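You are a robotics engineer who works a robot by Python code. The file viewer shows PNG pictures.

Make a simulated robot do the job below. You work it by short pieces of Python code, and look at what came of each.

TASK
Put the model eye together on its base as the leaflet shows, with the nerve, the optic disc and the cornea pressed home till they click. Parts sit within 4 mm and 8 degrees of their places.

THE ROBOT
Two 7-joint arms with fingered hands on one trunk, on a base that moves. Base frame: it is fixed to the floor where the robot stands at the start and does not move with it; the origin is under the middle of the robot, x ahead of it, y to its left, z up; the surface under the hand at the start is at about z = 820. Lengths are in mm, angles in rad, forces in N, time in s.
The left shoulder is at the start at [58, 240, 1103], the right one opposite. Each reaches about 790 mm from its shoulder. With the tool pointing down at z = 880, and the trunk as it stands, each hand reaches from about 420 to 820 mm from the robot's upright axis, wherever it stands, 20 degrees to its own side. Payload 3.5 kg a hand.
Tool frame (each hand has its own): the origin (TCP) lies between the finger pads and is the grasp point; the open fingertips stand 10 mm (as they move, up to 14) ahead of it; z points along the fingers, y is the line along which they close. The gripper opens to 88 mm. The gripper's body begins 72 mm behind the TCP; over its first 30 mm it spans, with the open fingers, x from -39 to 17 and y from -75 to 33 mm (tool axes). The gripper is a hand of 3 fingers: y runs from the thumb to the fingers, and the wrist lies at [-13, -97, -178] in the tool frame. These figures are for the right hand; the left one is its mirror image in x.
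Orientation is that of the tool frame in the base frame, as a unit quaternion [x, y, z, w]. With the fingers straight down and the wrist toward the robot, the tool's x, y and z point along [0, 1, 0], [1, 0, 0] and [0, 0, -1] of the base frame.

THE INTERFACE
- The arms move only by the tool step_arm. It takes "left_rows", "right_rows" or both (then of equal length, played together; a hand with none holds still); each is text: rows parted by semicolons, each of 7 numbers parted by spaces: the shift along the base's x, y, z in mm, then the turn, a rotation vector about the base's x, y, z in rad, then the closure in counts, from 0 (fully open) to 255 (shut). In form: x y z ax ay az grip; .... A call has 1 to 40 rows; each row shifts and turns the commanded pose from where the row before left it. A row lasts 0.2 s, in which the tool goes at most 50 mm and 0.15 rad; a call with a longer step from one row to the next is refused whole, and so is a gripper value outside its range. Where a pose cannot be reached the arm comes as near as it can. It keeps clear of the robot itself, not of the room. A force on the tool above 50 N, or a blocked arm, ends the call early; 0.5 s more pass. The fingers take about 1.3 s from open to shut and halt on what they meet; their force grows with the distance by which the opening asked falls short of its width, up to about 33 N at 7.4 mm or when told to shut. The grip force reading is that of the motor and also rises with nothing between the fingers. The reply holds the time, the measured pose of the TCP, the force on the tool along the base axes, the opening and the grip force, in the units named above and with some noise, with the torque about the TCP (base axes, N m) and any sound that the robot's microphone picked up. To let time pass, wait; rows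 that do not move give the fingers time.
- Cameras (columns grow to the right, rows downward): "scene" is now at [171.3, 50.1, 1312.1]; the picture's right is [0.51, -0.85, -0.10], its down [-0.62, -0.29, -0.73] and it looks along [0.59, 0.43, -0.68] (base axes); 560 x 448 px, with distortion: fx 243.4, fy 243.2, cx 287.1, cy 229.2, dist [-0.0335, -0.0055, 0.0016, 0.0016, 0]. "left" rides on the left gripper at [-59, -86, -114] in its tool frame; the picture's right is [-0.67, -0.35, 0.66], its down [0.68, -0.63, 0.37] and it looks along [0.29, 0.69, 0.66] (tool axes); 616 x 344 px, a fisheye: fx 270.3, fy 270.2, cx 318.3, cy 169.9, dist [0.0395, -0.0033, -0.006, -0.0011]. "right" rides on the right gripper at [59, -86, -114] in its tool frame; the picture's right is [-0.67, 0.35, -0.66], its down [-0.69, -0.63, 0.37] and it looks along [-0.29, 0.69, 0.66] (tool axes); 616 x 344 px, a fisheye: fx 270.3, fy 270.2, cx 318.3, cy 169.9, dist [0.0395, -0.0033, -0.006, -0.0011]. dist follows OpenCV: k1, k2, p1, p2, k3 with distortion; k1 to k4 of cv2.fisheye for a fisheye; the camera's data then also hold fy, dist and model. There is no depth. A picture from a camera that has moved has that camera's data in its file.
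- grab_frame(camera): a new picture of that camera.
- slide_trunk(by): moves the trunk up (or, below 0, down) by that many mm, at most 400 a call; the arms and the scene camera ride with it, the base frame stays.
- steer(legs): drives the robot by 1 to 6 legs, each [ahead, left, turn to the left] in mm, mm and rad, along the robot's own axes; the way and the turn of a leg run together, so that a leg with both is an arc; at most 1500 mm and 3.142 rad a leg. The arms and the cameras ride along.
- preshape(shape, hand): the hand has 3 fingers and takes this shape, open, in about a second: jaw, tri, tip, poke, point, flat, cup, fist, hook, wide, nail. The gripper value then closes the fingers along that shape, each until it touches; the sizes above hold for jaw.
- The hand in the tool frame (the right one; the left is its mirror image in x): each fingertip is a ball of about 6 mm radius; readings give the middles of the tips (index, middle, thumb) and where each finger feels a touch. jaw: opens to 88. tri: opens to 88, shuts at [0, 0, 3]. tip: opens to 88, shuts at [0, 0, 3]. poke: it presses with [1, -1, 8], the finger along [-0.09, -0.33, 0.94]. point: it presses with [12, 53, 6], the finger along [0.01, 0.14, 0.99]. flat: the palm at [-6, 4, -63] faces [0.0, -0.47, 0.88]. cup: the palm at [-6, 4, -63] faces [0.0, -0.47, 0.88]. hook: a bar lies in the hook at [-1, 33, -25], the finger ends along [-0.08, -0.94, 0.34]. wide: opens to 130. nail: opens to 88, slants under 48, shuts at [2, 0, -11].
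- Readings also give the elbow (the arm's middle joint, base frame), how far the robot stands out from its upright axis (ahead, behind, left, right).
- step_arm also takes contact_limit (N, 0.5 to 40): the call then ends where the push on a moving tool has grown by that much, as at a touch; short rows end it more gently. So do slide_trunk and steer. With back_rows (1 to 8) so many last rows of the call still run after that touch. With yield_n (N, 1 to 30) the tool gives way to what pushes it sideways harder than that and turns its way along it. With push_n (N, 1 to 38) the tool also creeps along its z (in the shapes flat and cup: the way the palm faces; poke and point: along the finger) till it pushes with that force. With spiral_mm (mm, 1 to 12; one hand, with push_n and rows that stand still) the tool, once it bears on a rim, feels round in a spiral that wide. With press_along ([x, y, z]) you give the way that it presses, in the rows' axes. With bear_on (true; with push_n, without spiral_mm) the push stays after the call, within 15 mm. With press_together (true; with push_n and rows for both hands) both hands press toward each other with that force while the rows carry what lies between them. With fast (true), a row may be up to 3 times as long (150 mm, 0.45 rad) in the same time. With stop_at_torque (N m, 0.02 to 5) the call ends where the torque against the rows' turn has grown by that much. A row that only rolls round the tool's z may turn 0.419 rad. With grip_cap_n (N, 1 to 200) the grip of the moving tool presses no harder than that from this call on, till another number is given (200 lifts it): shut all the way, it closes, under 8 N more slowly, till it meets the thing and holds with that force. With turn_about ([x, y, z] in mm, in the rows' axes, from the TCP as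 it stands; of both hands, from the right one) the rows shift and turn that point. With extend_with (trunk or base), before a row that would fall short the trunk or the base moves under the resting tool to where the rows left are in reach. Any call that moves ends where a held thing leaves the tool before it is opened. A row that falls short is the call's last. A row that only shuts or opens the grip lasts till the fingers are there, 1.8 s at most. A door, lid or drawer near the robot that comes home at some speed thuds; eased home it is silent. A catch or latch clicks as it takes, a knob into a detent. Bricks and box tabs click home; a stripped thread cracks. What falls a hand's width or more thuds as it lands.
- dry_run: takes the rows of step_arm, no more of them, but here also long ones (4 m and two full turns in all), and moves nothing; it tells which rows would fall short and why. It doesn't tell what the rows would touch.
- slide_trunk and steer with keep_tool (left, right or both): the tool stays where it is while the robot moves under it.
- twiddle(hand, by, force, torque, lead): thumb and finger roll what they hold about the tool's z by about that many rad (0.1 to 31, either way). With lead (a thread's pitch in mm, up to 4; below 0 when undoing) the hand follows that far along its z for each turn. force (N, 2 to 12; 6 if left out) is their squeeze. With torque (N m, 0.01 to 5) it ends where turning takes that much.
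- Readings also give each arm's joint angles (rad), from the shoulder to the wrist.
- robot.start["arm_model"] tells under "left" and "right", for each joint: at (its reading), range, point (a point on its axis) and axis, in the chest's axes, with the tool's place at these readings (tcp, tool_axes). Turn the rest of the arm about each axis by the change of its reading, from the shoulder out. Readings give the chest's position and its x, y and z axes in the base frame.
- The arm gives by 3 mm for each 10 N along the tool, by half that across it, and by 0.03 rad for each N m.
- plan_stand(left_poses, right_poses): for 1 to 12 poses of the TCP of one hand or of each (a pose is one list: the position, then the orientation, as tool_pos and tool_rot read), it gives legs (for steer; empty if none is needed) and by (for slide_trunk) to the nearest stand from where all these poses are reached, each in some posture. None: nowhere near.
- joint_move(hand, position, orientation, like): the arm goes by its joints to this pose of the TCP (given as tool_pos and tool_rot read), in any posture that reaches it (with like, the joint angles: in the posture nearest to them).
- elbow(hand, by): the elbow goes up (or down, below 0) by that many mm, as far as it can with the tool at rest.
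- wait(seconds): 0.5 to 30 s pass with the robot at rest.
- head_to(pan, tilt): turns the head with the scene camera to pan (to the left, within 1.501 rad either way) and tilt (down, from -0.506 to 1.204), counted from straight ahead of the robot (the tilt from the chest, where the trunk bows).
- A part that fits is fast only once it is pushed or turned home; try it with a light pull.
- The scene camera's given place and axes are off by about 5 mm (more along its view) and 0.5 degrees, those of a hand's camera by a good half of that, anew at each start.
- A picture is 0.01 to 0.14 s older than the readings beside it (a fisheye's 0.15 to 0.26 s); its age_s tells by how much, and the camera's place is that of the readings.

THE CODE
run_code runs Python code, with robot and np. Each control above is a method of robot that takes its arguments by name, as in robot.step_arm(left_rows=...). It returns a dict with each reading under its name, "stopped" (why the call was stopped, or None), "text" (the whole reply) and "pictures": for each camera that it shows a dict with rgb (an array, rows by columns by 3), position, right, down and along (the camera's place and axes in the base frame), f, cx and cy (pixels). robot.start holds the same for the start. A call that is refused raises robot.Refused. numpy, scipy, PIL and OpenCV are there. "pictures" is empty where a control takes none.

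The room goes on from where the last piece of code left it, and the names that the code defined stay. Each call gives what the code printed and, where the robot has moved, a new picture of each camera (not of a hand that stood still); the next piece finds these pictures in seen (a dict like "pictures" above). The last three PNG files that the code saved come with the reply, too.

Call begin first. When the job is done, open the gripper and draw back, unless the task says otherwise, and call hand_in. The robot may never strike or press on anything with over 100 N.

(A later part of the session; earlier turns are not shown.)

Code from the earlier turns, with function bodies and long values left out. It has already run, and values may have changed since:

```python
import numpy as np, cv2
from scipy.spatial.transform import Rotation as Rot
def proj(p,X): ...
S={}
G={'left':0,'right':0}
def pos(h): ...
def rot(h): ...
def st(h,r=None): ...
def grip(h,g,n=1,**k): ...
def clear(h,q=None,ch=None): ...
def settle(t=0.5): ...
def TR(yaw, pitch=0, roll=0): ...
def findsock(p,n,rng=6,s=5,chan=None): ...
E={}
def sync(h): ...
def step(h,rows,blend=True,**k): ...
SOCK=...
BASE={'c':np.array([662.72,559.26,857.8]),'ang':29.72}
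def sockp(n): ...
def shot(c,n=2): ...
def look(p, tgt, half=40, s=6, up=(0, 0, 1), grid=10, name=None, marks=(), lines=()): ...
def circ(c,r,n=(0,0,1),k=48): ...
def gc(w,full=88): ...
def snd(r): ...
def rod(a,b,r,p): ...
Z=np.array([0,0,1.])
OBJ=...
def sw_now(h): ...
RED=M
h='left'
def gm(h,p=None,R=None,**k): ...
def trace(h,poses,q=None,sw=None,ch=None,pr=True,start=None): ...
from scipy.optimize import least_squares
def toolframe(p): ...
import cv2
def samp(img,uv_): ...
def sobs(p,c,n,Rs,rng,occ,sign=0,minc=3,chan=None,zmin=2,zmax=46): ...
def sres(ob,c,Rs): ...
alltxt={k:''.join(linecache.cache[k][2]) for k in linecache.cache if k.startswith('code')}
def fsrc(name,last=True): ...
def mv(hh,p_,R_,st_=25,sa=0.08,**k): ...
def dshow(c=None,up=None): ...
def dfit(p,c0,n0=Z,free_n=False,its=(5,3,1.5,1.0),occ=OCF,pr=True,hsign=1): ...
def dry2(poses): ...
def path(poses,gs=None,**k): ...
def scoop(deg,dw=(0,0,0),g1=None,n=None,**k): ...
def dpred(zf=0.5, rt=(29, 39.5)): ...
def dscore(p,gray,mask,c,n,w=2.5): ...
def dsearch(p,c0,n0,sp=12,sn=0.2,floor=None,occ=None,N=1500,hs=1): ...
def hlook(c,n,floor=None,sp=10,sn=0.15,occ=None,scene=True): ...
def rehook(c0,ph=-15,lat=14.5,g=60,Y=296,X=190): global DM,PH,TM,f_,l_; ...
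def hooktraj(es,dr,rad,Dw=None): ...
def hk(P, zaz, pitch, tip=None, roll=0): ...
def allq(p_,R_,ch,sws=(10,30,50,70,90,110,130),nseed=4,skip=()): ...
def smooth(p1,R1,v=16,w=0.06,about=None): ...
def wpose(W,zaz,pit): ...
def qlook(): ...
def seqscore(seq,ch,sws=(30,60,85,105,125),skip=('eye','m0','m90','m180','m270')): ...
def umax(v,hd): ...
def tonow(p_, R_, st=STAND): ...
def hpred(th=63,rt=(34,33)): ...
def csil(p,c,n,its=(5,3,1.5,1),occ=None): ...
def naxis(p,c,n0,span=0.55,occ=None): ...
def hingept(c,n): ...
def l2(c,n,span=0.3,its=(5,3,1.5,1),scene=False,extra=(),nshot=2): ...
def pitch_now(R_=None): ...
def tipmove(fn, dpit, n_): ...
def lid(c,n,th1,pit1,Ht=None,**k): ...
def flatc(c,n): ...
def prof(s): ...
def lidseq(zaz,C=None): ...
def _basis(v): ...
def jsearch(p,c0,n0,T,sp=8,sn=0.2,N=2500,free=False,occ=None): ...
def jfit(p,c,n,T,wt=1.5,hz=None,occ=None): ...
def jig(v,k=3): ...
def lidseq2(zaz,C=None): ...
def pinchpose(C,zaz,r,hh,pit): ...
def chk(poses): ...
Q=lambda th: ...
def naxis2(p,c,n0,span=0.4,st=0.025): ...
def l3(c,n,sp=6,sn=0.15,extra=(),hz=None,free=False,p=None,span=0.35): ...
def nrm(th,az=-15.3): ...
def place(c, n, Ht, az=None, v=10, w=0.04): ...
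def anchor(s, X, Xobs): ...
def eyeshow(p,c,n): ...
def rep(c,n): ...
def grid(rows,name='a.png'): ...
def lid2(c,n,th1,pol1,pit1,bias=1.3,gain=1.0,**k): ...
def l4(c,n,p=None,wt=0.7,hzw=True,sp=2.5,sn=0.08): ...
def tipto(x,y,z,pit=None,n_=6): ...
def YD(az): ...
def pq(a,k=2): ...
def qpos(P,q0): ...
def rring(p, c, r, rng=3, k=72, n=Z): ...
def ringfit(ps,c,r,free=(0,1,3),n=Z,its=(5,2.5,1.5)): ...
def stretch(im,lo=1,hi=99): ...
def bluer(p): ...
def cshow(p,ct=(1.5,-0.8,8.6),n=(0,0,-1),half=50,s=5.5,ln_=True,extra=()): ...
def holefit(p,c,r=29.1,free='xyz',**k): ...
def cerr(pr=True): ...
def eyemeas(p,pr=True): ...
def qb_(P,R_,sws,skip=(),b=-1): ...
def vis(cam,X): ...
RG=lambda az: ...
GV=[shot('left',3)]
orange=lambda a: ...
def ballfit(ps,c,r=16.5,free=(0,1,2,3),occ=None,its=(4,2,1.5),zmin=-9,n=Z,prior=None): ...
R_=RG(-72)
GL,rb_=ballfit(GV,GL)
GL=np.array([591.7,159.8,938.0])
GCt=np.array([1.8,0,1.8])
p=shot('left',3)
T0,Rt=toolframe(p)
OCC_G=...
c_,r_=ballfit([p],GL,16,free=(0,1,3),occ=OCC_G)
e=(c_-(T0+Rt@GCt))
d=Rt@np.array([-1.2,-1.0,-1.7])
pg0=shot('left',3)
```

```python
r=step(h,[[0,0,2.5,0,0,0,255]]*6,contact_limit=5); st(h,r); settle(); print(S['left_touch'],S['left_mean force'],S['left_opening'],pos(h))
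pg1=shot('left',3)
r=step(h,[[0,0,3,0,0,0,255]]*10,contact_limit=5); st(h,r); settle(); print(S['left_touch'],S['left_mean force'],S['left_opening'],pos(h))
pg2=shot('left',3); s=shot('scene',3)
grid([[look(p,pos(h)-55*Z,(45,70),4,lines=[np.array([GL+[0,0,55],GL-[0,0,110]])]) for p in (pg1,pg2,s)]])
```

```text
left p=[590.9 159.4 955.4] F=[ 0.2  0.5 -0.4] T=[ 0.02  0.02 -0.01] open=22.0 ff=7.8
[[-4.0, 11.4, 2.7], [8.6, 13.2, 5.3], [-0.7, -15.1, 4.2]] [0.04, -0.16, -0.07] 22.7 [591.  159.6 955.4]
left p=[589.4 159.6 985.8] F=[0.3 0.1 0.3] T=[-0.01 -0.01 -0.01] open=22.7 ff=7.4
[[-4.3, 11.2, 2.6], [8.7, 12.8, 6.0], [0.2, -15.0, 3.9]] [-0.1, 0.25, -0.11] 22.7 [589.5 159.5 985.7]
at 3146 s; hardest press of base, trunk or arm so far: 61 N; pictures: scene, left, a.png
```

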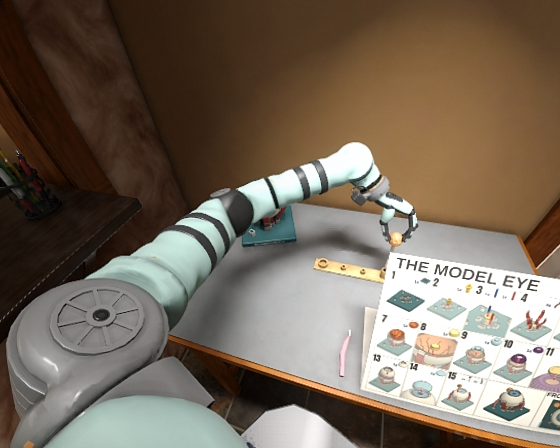

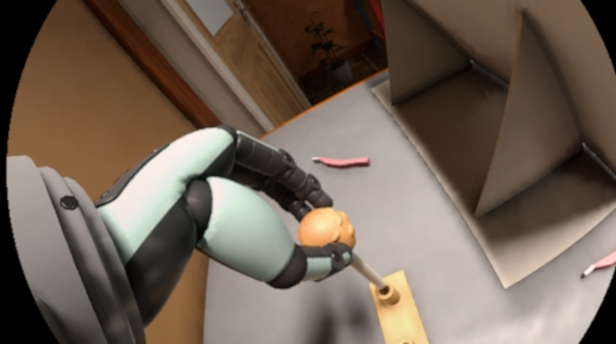

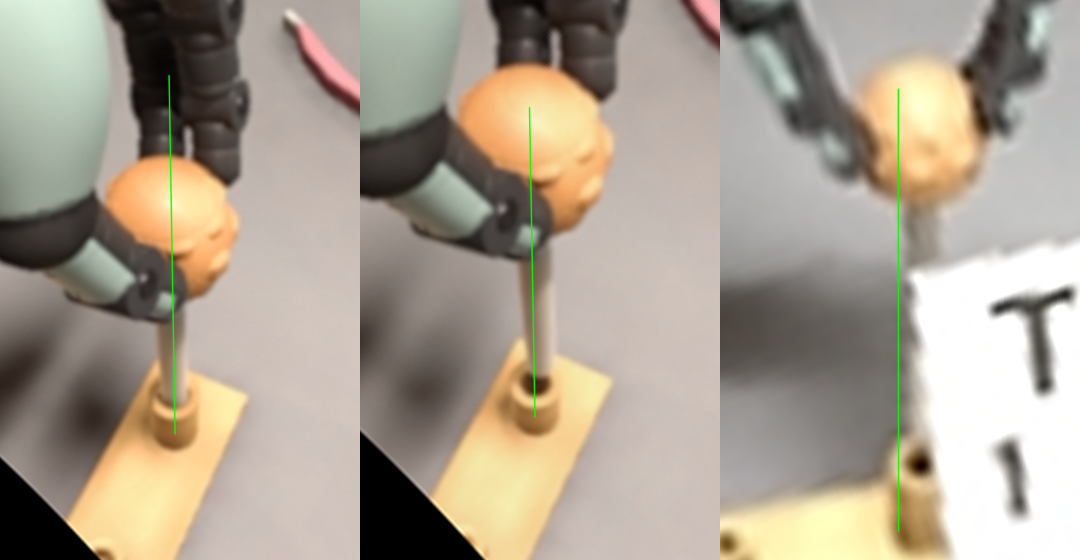

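```python
OBJ.pop('gland'); OBJ['rack']=([591,159],10,858)
step(h,[[0,0,5,0,0,0,255]]*3)
sync(h); path(smooth([590,290,1000],RG(-45),v=10,w=0.05)); print(sw_now(h),min(clear(h).items(),key=lambda x:x[1]))
sync(h); path(smooth([600,390,1000],RG(-3),v=10,w=0.05)); settle(); print(sw_now(h),min(clear(h).items(),key=lambda x:x[1]),S['left_touch'])
pg3=shot('left',4); s=shot('scene',5); T0,Rt=toolframe(pg3); BT=np.array([1.0,-1.8,2.8]); B_=T0+Rt@BT
grid([[look(p,B_-60*Z,(45,75),3.7,lines=[np.array([B_,B_-[0,0,110]])],marks=[B_-z*Z for z in (0,100,110,120)]) for p in (pg3,s)]])
```

```text
left p=[ 591.7  291.1 1000.5] F=[-0.8 -0.1  0.5] T=[ 0.03  0.01 -0.01] open=20.9 ff=9.2
[ 0.88  1.18 -0.71  1.64  1.94 -1.03  0.27]
79.46247350947432 ('ledge', 96)
left p=[600.7 390.1 999.7] F=[-0.2  0.6  0.3] T=[0.01 0.02 0.04] open=21.8 ff=9.8
[ 0.72  1.46 -0.72  1.92  1.26 -0.92  1.34]
92.31573767858033 ('ledge', 76) [[-4.0, 10.3, 4.3], [8.7, 12.8, 4.2], [0.1, -14.9, 4.6]]
at 3157 s; hardest press of base, trunk or arm so far: 61 N; pictures: scene, left, a.png
```

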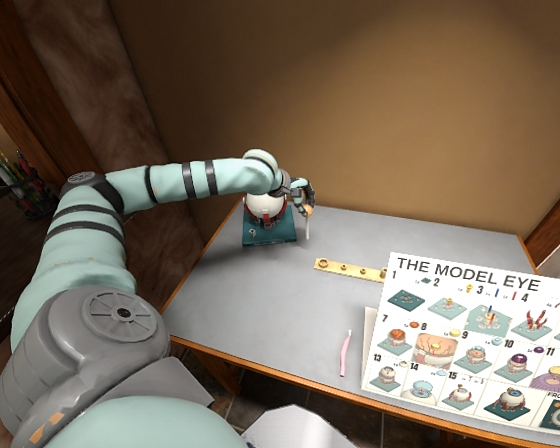

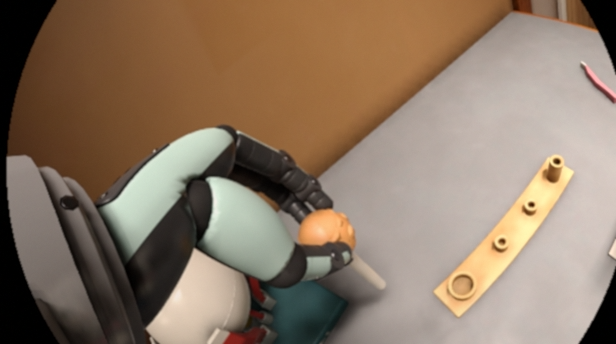

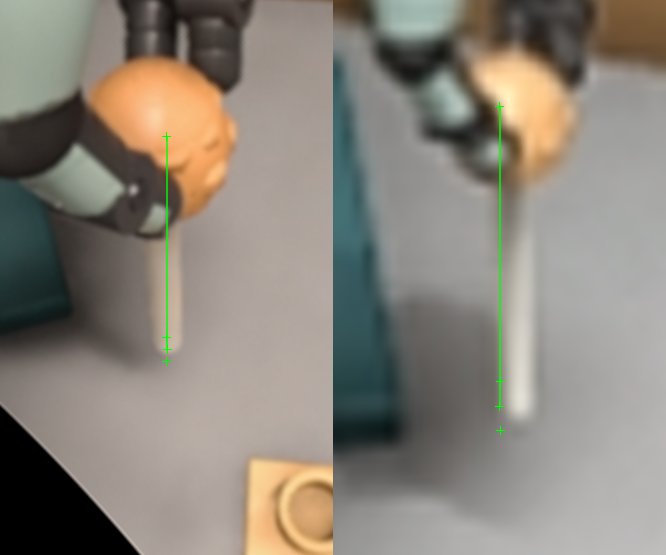

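```python
def crop(p,x0,y0,x1,y1,k=6,mark=()):
    im=cv2.resize(p['rgb'][y0:y1,x0:x1],None,fx=k,fy=k,interpolation=cv2.INTER_CUBIC)
    for L in mark:
        U=(proj(p,np.atleast_2d(L))-[x0,y0]+0.5)*k
        cv2.polylines(im,[np.round(U*16).astype(np.int32)],False,(0,255,0),1,cv2.LINE_AA,4)
    return im
T1,R1=toolframe(pg1); DT=R1.T@-Z; print(DT)
def gl_lines(p,L=106,dt=None):
    T0,Rt=toolframe(p); d=Rt@(DT if dt is None else dt); B=T0+Rt@BT; return rod(B+20*d,B+L*d,4.0,p)[:2]+[circ(B+L*d,4.0,d)]
grid([[crop(p,315,205,405,305,4) for p in (pg1,pg2,pg3)],[crop(p,315,205,405,305,4,gl_lines(p)) for p in (pg1,pg2,pg3)]])
```

```text
[ 0.29 -0.1   0.95]
at 3157 s; hardest press of base, trunk or arm so far: 61 N; pictures: a.png
```

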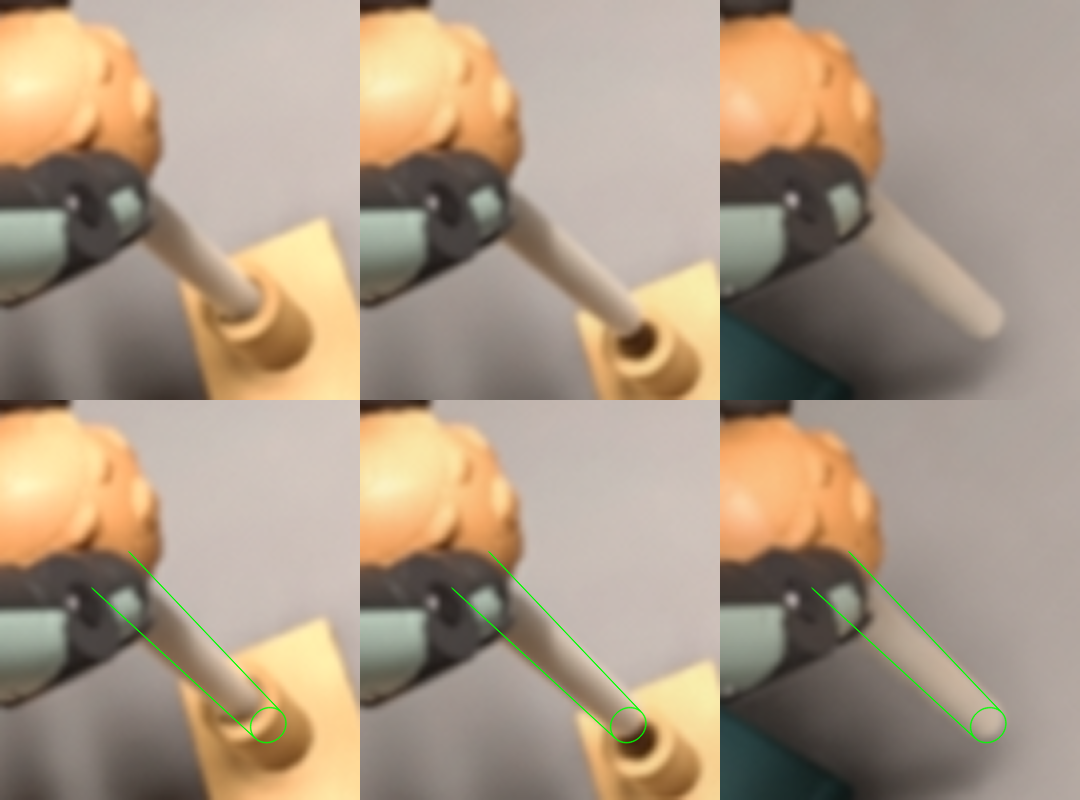

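```python
R_=RG(-3); LG=104.0; TT=BT+LG*DT; GS=sockp('g')
tgt=lambda dz:GS+[0,0,dz]-R_@TT
print(tgt(15)); a=trace(h,[(np.array([620,430,1135.]),R_),(tgt(15)*[1,1,0]+[0,0,1135],R_),(tgt(15),R_),(tgt(-17),R_)])
sync(h); path(smooth([620,430,1135],R_,v=12)); print(sw_now(h),min(clear(h).items(),key=lambda x:x[1]))
sync(h); path(smooth(tgt(15)*[1,1,0]+[0,0,1135],R_,v=12)); settle(); print(sw_now(h),min(clear(h).items(),key=lambda x:x[1]),S['left_touch'])
p=shot('left',3); grid([[crop(p,315,205,445,335,4,gl_lines(p,LG)+[circ(GS,5)])]])
```

```text
[687.19 643.99 979.94]
    [ 1.05  1.63 -0.79  1.77  1.78 -1.05  1.06] (0.62, 4) ('ledge', 94) e 0.001
    [ 1.26  1.51 -1.08  0.77  2.48 -1.21  0.05] (0.39, 5) ('ledge', 94) e 0.001
    [ 0.83  1.34 -0.79  0.77  2.38 -0.95 -0.17] (0.39, 5) ('eye', 54) e 0.001
    [ 0.81  1.28 -0.79  0.71  2.4  -0.92 -0.25] (0.39, 5) ('eye', 37) e 0.001
left p=[ 619.6  430.9 1134.7] F=[-0.4  0.7  0.2] T=[ 0.03 -0.01 -0.01] open=20.8 ff=9.6
[ 0.94  1.6  -0.63  1.78  1.76 -1.12  1.09]
88.54917605745392 ('ledge', 126)
left p=[ 688.1  642.2 1135.8] F=[-1.3  0.1  0.2] T=[ 0.    0.02 -0.01] open=20.6 ff=10.0
[ 1.01  1.43 -0.52  0.82  2.15 -1.36  0.21]
71.7666915897123 ('ledge', 119) [[-4.0, 11.1, 4.4], [9.2, 12.9, 3.4], [0.0, -14.1, 3.7]]
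at 3166 s; hardest press of base, trunk or arm so far: 61 N; pictures: scene, left, a.png
```

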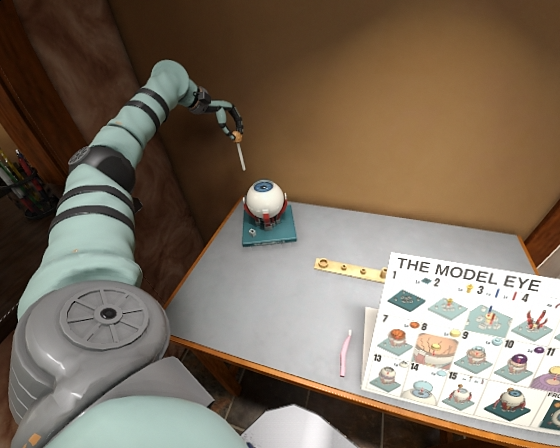

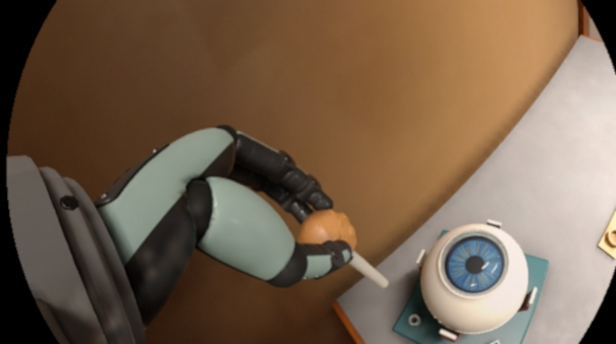

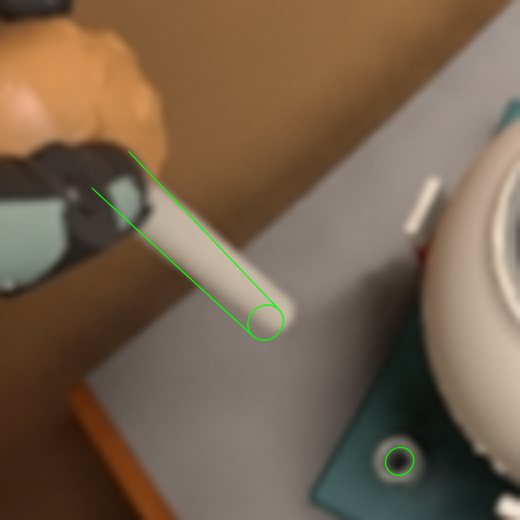

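```python
sync(h); path(smooth(tgt(25),R_,v=10),contact_limit=None) if False else path(smooth(tgt(25),R_,v=10)); settle(); print(sw_now(h),min(clear(h).items(),key=lambda x:x[1]),S['left_touch'],S['left_mean force'])
p=shot('left',4); s=shot('scene',4); f=findsock(p,'g',5); print(f)
grid([[crop(p,345,245,425,325,7,gl_lines(p,LG)+[circ(GS,5)]),crop(p,345,245,425,325,7)]])
```

```text
left p=[685.4 644.  989.4] F=[-0.1 -0.7  0.4] T=[0.03 0.03 0.01] open=20.6 ff=9.9
[ 0.71  1.3  -0.47  0.83  2.15 -1.05 -0.04]
79.30480208694722 ('eye', 63) [[-3.2, 9.8, 4.2], [9.4, 12.8, 3.3], [1.1, -13.4, 3.1]] [-0.01, -0.28, -0.17]
(array([386.18, 291.8 ]), 0.7909482717514038, array([-0.1 ,  0.76,  0.  ]))
at 3172 s; hardest press of base, trunk or arm so far: 61 N; pictures: scene, left, a.png
```

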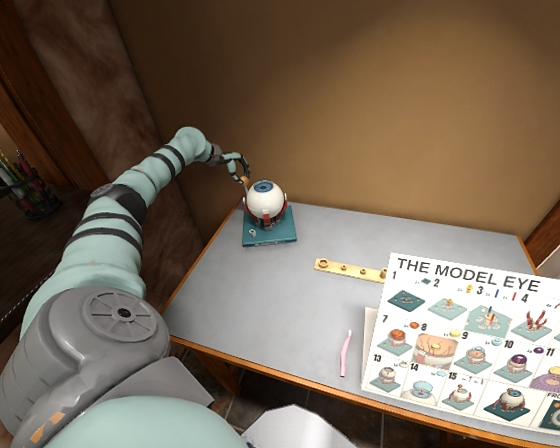

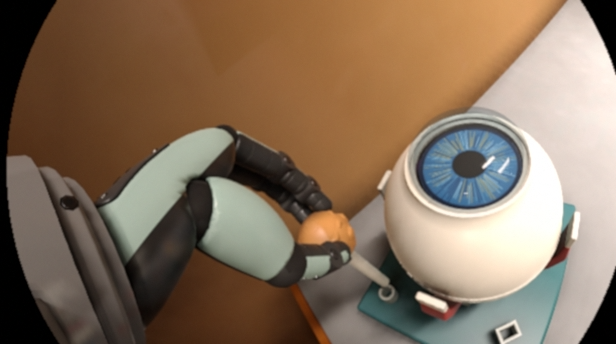

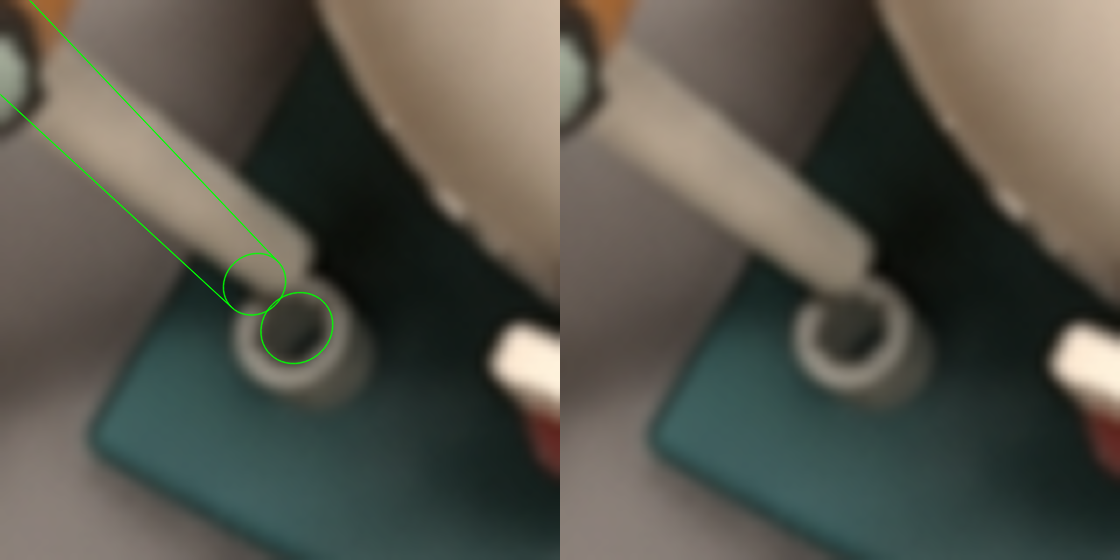

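```python
from scipy.optimize import minimize
def rodfit(p,TT0,rng=3.0):
    T0,Rt=toolframe(p); img=p['rgb'].astype(np.float32)[...,:1]*1.0; img=np.log(img+20)
    d0_=(TT0-BT)/np.linalg.norm(TT0-BT); e1,e2=_basis(d0_)
    def sc(x):
        tip=T0+Rt@(TT0+x[0]*e1+x[1]*e2); B=T0+Rt@BT; d=(tip-B)/np.linalg.norm(tip-B); v=tip-p['position']; v/=np.linalg.norm(v); m=np.cross(d,v); m/=np.linalg.norm(m); w=np.cross(v,m); w*=np.sign(w@d); wp=np.cross(d,m); wp*=np.sign(wp@w)
        P=[];N=[]
        for s_ in np.linspace(0,30,12):
            for sg in(-1,1): P.append(tip-s_*d+sg*4.1*m); N.append(sg*m)
        for t in np.linspace(-70,70,12): a=np.radians(t); P.append(tip+4.1*(np.cos(a)*wp+np.sin(a)*m)); N.append(np.cos(a)*w+np.sin(a)*m)
        P=np.array(P); N=np.array(N); g=samp(img,proj(p,P-1.0*N)[None]).ravel()-samp(img,proj(p,P+1.0*N)[None]).ravel()
        return -np.sqrt(np.clip(g,0,None)+0.02).mean()
    gs=[(a,b) for a in np.arange(-rng,rng+.1,0.5) for b in np.arange(-rng,rng+.1,0.5)]; x=min(gs,key=sc); x=minimize(sc,x,method='Nelder-Mead',options=dict(xatol=0.03,initial_simplex=np.array(x)+np.array([[0,0],[.3,0],[0,.3]]))).x
    t=TT0+x[0]*e1+x[1]*e2; return BT+LG*(t-BT)/np.linalg.norm(t-BT)
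def gstate(p,rng=3,sock=True):
    global TT,GSm
    TT=rodfit(p,TT,rng); T0,Rt=toolframe(p); tip=T0+Rt@TT; d=Rt@(TT-BT)/LG
    if sock:
        f=findsock(p,'g',3)
        if f and f[1]>0.6: GSm=GS+f[2]
    print('TT',TT,'tip-sock',tip-GSm,'lean',np.degrees(d[:2]),'F',S['left_mean force'],'sock',GSm-GS, f[1] if sock and f else None); return tip,d
def gshow(p): return crop(p,345,245,425,325,6,gl_lines(p,LG,(TT-BT)/LG)+[circ(GSm,5)])
GSm=GS.copy(); tip,d=gstate(p,6); im0=gshow(p)
sync(h); Q=Rot.from_rotvec(np.cross(d,-Z)).as_matrix(); R_=Q@E[h][1]
path(smooth(GSm+[0,0,10]-R_@TT,R_,v=5)); settle(); p=shot('left',3); tip,d=gstate(p); grid([[im0,gshow(p)]])
```

```text
TT [ 27.2  -11.81 102.95] tip-sock [-0.95 -5.54 24.64] lean [ 0.4  -2.45] F [0.01, -0.1, -0.08] sock [-0.11  0.76  0.  ] 0.7913861274719238
left p=[688.6 644.4 975.3] F=[ 0.2 -0.4  0. ] T=[0.01 0.03 0.02] open=20.6 ff=10.0
[ 0.72  1.28 -0.49  0.81  2.1  -1.03 -0.06]
TT [ 27.15 -11.57 102.98] tip-sock [0.75 0.35 9.97] lean [ 0.11 -0.07] F [-0.48, 0.36, 0.16] sock [0.51 0.95 0.  ] 0.7727664709091187
at 3174 s; hardest press of base, trunk or arm so far: 61 N; pictures: scene, left, a.png
```

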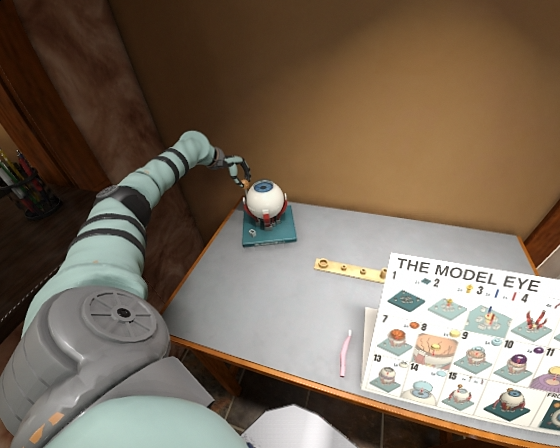

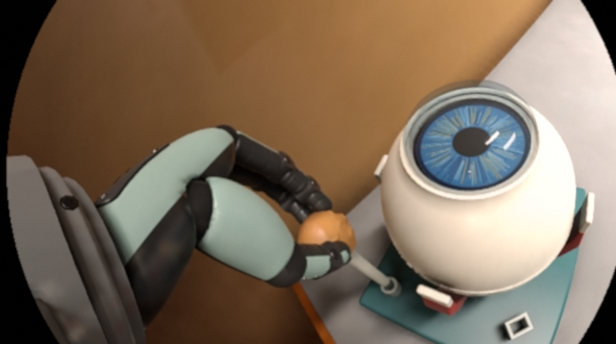

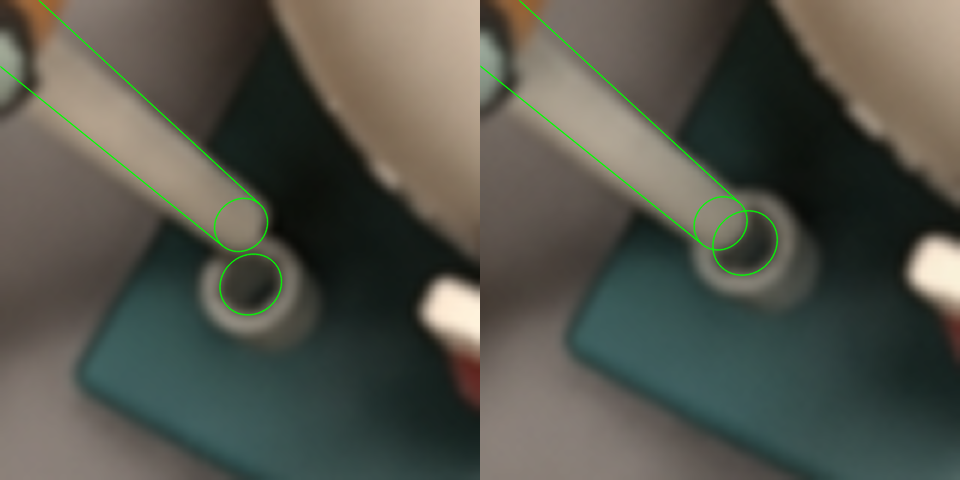

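```python
step(h,[[-0.6,-0.3,-2.5,0,0,0,255],[0,0,-2.0,0,0,0,255]]); settle(); p=shot('left',3); tip,d=gstate(p,1.5); ims=[gshow(p)]
e=GSm-tip
if np.linalg.norm(e[:2])>0.6: step(h,[[0.7*e[0],0.7*e[1],0,0,0,0,255]])
for i in range(9):
    step(h,[[0,0,-1.3,0,0,0,255]]); settle(); tip=pos(h)+rot(h)@TT; print(tip-GSm,S['left_mean force'],S['left_opening'])
    if S['left_mean force'][2]>0.9: break
p=shot('left',3); grid([ims+[crop(p,345,245,425,325,6)]])
```

```text
TT [ 28.9   -9.69 102.68] tip-sock [1.38 0.02 4.93] lean [1.13 0.81] F [-0.33, -0.25, -0.15] sock [0.51 0.95 0.  ] 0.563099205493927
[0.42 0.1  4.81] [-0.44, 0.09, -0.42] 21.2
[ 0.72 -0.3   1.11] [0.12, 0.01, -0.32] 21.2
[ 0.72 -0.3   1.11] [-0.35, 0.25, -0.3] 21.2
[-0.48  0.5   0.41] [-0.06, -0.21, -0.22] 21.2
[-0.28  0.1  -0.19] [-0.31, 0.15, -0.55] 20.8
[ 0.32 -0.7  -1.49] [-0.3, 0.27, -0.43] 20.8
[ 0.12  0.7  -4.69] [-0.18, -0.08, -0.22] 20.8
[ 0.92  0.5  -4.49] [-0.29, 0.13, -0.04] 20.8
[ 1.48  0.65 -6.49] [0.1, 0.04, -0.35] 21.3
at 3186 s; hardest press of base, trunk or arm so far: 61 N; pictures: scene, left, a.png
```

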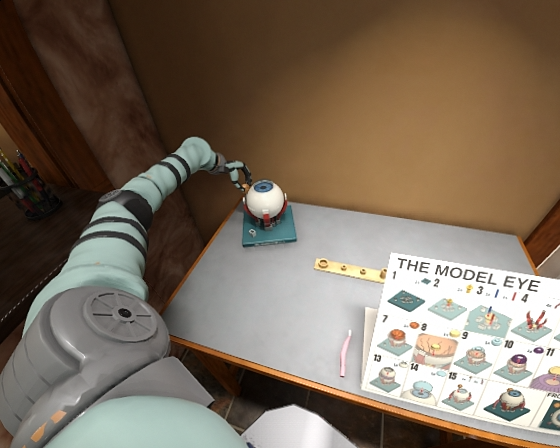

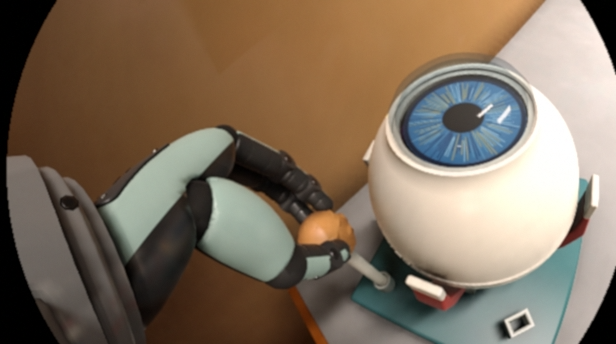

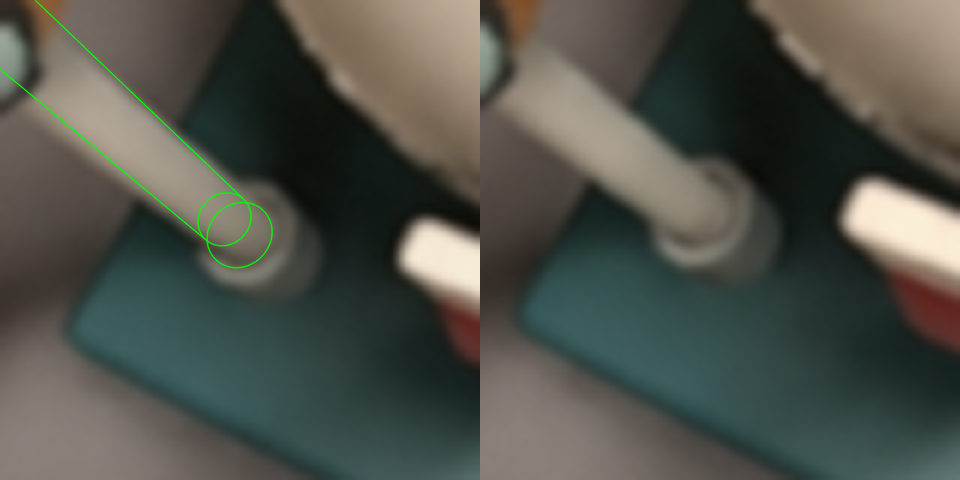

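```python
for i in range(14):
    r=step(h,[[0,0,-1.4,0,0,0,255]]); settle(); tip=pos(h)+rot(h)@TT; print(tip-GSm,S['left_mean force'],S['left_opening'],snd(r))
    if S['left_mean force'][2]>1.3: break
p=shot('left',3); print(min(clear(h).items(),key=lambda x:x[1])); grid([[crop(p,285,195,425,325,4)]])
```

```text
[ 2.38 -0.75 -6.69] [0.15, 0.14, 0.47] 21.3 []
[ 2.08 -0.65 -6.99] [-0.08, 0.14, 2.15] 21.7 []
('eye', 41)
at 3189 s; hardest press of base, trunk or arm so far: 61 N; pictures: scene, a.png
```

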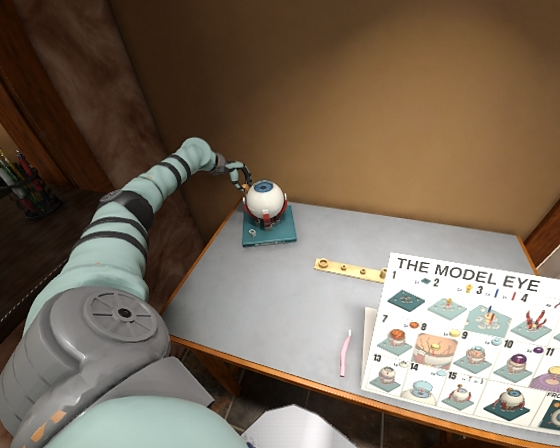

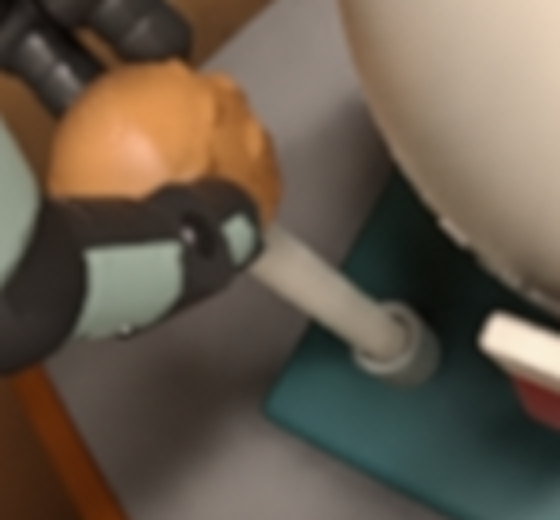

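```python
print(pos(h)); pa=shot('left',3)
step(h,[[0,0,0.8,0,0,0,255]]); grip(h,gc(55)); settle(); print(pos(h),S['left_mean force']); pb=shot('left',3); T0,Rt=toolframe(pb)
c_,r_=ballfit([pb],T0+Rt@BT,15.9,free=(0,1,2),occ=OCC_G,prior=2.0); print(c_,(c_-T0)@Rt)
sync(h); path(smooth(pos(h)-30*rot(h)[:,2]+[0,0,10],rot(h),v=6)); settle(); pc=shot('left',3); c2,r2=ballfit([pb,pc],c_,15.9,free=(0,1,2),occ=OCC_G); print(c2-GS)
grid([[look(p,GS+60*Z,(45,75),3.7,lines=[np.array([GSm,GSm+[0,0,120]])]) for p in (pa,pb,pc)]])
```

```text
[687.8 642.6 957.9]
left p=[687.9 642.9 957.7] F=[0.8 0.3 0.5] T=[-0.01 -0.03  0.03] open=53.3 ff=0.1
[687.9 642.9 957.7] [-0.07, -0.04, 0.29]
ball [678.85 642.08 959.56  15.9 ] 82 med 0.28
[678.85 642.08 959.56] [-2.21 -7.82 -2.47]
left p=[683.9 649.8 996.2] F=[-0.4  0.6 -0.5] T=[ 0.    0.   -0.02] open=53.5 ff=0.1
[ 0.72  1.32 -0.47  0.84  2.11 -1.07 -0.02]
ball [680.4  642.73 957.8   15.9 ] 178 med 0.39
[ -5.51  -1.42 100.  ]
at 3196 s; hardest press of base, trunk or arm so far: 61 N; pictures: scene, left, a.png
```

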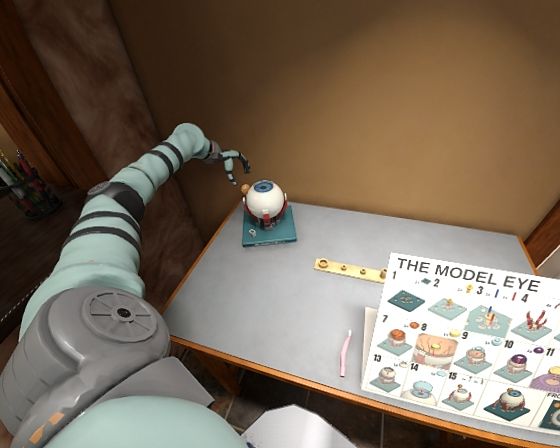

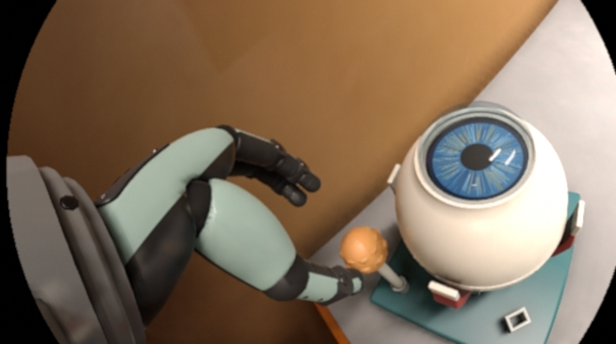

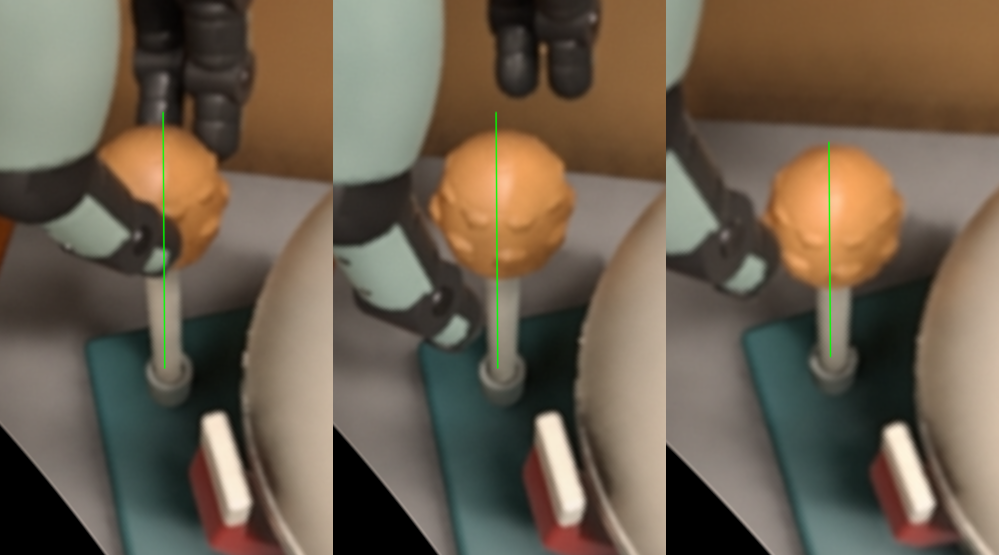

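```python
GW=[pb,pc]
mv(h,np.array([680,650,1050.]),RG(-3),st_=12)
for P_,R2 in (((690,660,1050),TR(50,0,0)),((660,680,1040),TR(-15,0,-25))):
    try:
        gm(h,np.array(P_,float),R2); settle(); GW.append(shot('left',4)); print(sw_now(h),min(clear(h).items(),key=lambda x:x[1]))
    except Exception as e: print(e)
for p in GW: print(findsock(p,'g',3),p['position'])
cb,rb2=ballfit(GW,c2,15.9,occ=OCC_G); print(cb-GS)
grid([[look(p,GS+60*Z,(45,75),3.7,lines=[np.array([GSm,GSm+[0,0,120]]),circ(GSm,5),circ(cb,rb2,cb-p['position'])]) for p in GW[1:]]])
```

```text
left p=[ 678.7  651.6 1048.6] F=[ 0.7  0.  -0.3] T=[ 0.03  0.   -0.03] open=53.5 ff=0.1
[ 0.78  1.41 -0.5   0.88  2.19 -1.15  0.06]
err 2.0 mm 0.3 deg q [ 1.12  1.35 -0.9   1.04  1.44 -1.56  1.56] sw 87 ('eye', 109) left p=[ 690.1  661.9 1049.4] F=[-0.4  0.2 -0.2] T=[ 0.   -0.02  0.  ] open=53.5 ff=0.0
87.2950764593608 ('eye', 109)
dry: left hand would fall short: row 9 (row 9: the arm is stretched; short by 4.0 mm and 0.122 rad; no clear posture reaches the last pose from here; it does with the base 71.0 mm ahead and 71.0 to the left; it does with the tool turned by [0.506, -0.14, 0.0] rad about the base axes; with extend_with the robot looks for a place from which the rows are in reach)
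left fingertips at the last pose, as now bent (base frame): [[692.0, 665.0, 1039.0], [695.0, 678.0, 1034.0], [627.0, 688.0, 1038.0]]
(array([381.38, 278.98]), 0.5832053422927856, array([ 0.24, -0.69,  0.  ])) [ 592.1   617.31 1073.24]
(array([398.34, 283.41]), 0.5004783868789673, array([-0.46, -0.32,  0.  ])) [ 588.88  624.64 1112.27]
(array([447.41, 268.1 ]), 0.2824178636074066, array([-0.06,  0.16,  0.  ])) [ 685.3   558.54 1161.89]
ball [685.62 644.02 949.39  16.51] 284 med 0.40
[-0.29 -0.13 91.59]
at 3203 s; hardest press of base, trunk or arm so far: 61 N; pictures: scene, left, a.png
```

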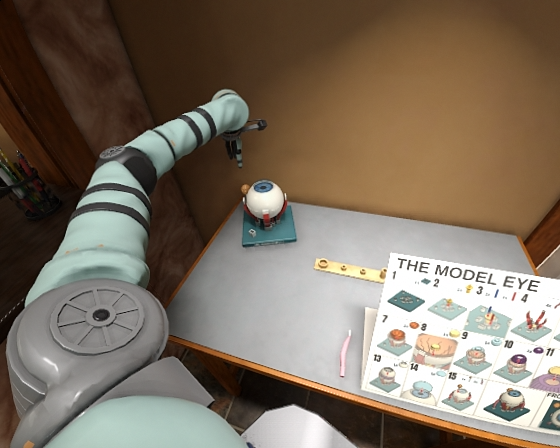

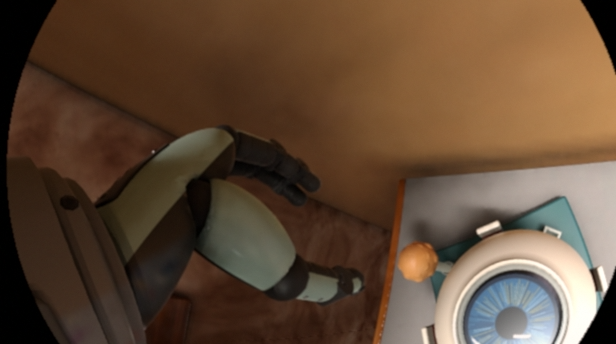

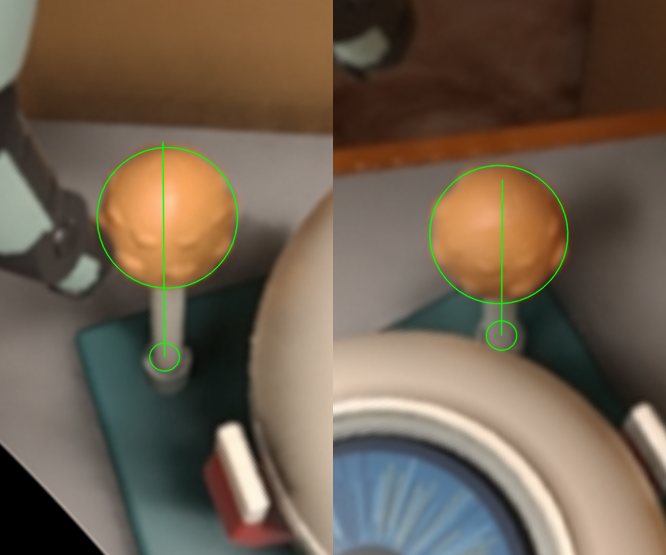

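```python
OBJ['gland']=([685.8,644.1],18,968)
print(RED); 
for nme in ['mframe','sock_m','grasp_m','tpose','upright','mfit','sfit','inhand','tool_for']:
    print(fsrc(nme))
```

```text
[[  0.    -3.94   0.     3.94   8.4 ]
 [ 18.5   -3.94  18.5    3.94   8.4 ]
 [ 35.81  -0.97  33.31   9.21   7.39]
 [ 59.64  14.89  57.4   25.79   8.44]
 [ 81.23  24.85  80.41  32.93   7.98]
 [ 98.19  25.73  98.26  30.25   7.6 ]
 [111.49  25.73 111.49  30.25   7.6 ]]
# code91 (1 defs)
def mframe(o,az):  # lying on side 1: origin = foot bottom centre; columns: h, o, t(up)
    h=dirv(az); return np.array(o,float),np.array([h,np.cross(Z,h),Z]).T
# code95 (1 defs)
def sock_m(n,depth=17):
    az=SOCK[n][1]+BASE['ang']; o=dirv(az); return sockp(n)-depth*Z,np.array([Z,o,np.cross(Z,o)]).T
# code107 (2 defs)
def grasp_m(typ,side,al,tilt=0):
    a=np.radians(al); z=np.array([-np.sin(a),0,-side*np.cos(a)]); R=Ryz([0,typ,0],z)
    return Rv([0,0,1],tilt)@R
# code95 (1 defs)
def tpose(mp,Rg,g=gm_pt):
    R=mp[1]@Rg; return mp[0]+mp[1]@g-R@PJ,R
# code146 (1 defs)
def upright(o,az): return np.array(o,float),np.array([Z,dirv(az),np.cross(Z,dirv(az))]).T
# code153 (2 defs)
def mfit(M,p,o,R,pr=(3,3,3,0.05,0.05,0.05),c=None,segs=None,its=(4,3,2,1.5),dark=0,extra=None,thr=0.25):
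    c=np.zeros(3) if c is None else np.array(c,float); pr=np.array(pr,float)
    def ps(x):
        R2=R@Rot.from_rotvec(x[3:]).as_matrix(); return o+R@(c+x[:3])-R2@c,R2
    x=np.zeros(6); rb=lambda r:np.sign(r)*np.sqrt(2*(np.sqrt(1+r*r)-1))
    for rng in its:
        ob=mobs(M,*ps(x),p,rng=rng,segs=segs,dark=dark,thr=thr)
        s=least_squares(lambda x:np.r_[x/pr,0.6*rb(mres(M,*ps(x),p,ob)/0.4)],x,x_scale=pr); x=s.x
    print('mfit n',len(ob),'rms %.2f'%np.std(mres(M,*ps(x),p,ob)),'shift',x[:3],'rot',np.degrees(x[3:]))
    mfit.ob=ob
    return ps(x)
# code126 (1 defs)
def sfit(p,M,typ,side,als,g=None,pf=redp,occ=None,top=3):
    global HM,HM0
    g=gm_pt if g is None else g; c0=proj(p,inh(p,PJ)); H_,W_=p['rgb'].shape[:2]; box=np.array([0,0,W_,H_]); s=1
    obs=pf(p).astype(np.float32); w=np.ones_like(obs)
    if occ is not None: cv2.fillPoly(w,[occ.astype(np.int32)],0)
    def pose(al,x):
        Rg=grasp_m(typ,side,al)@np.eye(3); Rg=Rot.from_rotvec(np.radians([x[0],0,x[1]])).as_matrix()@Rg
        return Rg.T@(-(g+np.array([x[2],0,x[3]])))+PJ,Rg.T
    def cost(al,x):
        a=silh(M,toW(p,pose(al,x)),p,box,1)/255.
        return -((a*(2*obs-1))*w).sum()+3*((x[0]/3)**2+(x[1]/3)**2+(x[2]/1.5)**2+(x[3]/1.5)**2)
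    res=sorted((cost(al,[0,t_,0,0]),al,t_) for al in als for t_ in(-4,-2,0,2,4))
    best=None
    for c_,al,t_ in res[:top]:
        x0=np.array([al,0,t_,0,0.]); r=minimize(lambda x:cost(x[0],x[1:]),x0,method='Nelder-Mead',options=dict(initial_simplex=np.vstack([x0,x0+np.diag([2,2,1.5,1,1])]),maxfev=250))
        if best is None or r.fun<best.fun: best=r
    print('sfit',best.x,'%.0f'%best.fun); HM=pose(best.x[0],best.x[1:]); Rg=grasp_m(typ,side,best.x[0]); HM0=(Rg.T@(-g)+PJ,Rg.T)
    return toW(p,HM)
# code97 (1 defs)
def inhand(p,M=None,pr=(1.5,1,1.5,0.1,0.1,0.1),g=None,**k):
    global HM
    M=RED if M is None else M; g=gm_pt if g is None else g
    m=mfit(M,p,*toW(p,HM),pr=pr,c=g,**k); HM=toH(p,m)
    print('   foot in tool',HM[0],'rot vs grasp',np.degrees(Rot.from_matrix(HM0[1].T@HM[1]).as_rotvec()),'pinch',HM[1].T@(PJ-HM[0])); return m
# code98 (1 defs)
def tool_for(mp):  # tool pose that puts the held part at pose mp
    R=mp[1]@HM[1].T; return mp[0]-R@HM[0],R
at 3203 s; hardest press of base, trunk or arm so far: 61 N; pictures: none, as the robot has not moved
```

```python
for nme in ['mlook','mserv','minsert','mseat','mshow','mrel','belly']:
    print(fsrc(nme))
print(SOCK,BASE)
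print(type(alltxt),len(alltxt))
```

```text
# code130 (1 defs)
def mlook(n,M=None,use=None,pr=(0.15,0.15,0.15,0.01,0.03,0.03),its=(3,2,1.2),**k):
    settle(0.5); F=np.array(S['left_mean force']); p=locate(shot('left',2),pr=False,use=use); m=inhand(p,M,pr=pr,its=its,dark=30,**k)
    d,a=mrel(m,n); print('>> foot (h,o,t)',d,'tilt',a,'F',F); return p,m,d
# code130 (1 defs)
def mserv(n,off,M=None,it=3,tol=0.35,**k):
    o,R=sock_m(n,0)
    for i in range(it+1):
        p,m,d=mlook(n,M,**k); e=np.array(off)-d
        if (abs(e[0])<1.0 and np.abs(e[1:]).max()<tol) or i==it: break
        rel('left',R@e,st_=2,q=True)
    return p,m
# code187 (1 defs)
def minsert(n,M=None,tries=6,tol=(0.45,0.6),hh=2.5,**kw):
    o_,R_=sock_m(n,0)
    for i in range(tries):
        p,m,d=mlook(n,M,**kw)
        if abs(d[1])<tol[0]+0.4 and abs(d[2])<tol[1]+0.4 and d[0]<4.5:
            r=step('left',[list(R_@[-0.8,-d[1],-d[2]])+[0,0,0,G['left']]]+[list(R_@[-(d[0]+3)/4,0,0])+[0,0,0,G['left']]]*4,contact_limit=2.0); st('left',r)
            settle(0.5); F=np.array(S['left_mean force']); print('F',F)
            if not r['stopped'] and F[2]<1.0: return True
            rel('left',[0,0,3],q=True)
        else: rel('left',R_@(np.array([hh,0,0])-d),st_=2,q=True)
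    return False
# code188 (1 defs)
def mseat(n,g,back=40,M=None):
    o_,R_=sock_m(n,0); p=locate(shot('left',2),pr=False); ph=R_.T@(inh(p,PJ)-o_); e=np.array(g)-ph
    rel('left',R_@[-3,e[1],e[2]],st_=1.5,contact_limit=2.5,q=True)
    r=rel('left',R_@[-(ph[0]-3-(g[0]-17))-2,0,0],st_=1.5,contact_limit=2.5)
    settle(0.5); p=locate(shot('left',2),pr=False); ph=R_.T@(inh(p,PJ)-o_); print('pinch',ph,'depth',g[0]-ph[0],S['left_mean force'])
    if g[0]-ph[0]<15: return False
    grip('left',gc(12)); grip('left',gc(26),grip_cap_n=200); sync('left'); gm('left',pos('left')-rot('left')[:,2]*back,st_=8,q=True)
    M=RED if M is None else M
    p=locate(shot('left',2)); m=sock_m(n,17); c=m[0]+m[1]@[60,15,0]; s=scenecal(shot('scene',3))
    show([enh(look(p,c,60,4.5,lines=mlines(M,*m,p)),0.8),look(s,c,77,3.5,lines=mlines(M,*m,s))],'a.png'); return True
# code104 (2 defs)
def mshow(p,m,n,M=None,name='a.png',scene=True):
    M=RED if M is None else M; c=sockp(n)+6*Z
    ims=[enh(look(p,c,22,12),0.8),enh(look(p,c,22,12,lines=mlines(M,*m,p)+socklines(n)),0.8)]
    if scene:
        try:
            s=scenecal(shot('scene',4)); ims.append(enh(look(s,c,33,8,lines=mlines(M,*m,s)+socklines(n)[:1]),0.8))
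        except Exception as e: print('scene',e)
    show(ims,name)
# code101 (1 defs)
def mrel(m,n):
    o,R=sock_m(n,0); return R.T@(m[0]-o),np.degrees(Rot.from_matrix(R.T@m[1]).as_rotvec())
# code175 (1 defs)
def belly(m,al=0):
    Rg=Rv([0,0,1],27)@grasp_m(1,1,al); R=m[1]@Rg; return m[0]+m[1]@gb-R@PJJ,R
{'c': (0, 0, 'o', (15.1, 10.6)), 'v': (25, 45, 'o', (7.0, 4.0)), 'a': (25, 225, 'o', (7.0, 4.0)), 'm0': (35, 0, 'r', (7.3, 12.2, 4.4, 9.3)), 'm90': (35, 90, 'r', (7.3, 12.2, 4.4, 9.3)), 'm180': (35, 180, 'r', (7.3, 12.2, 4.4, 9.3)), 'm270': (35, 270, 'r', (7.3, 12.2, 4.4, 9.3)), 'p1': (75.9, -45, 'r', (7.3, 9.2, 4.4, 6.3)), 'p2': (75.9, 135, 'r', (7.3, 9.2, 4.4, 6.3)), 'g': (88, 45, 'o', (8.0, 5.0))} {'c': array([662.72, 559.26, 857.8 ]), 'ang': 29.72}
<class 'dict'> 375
at 3203 s; hardest press of base, trunk or arm so far: 61 N; pictures: none, as the robot has not moved
```

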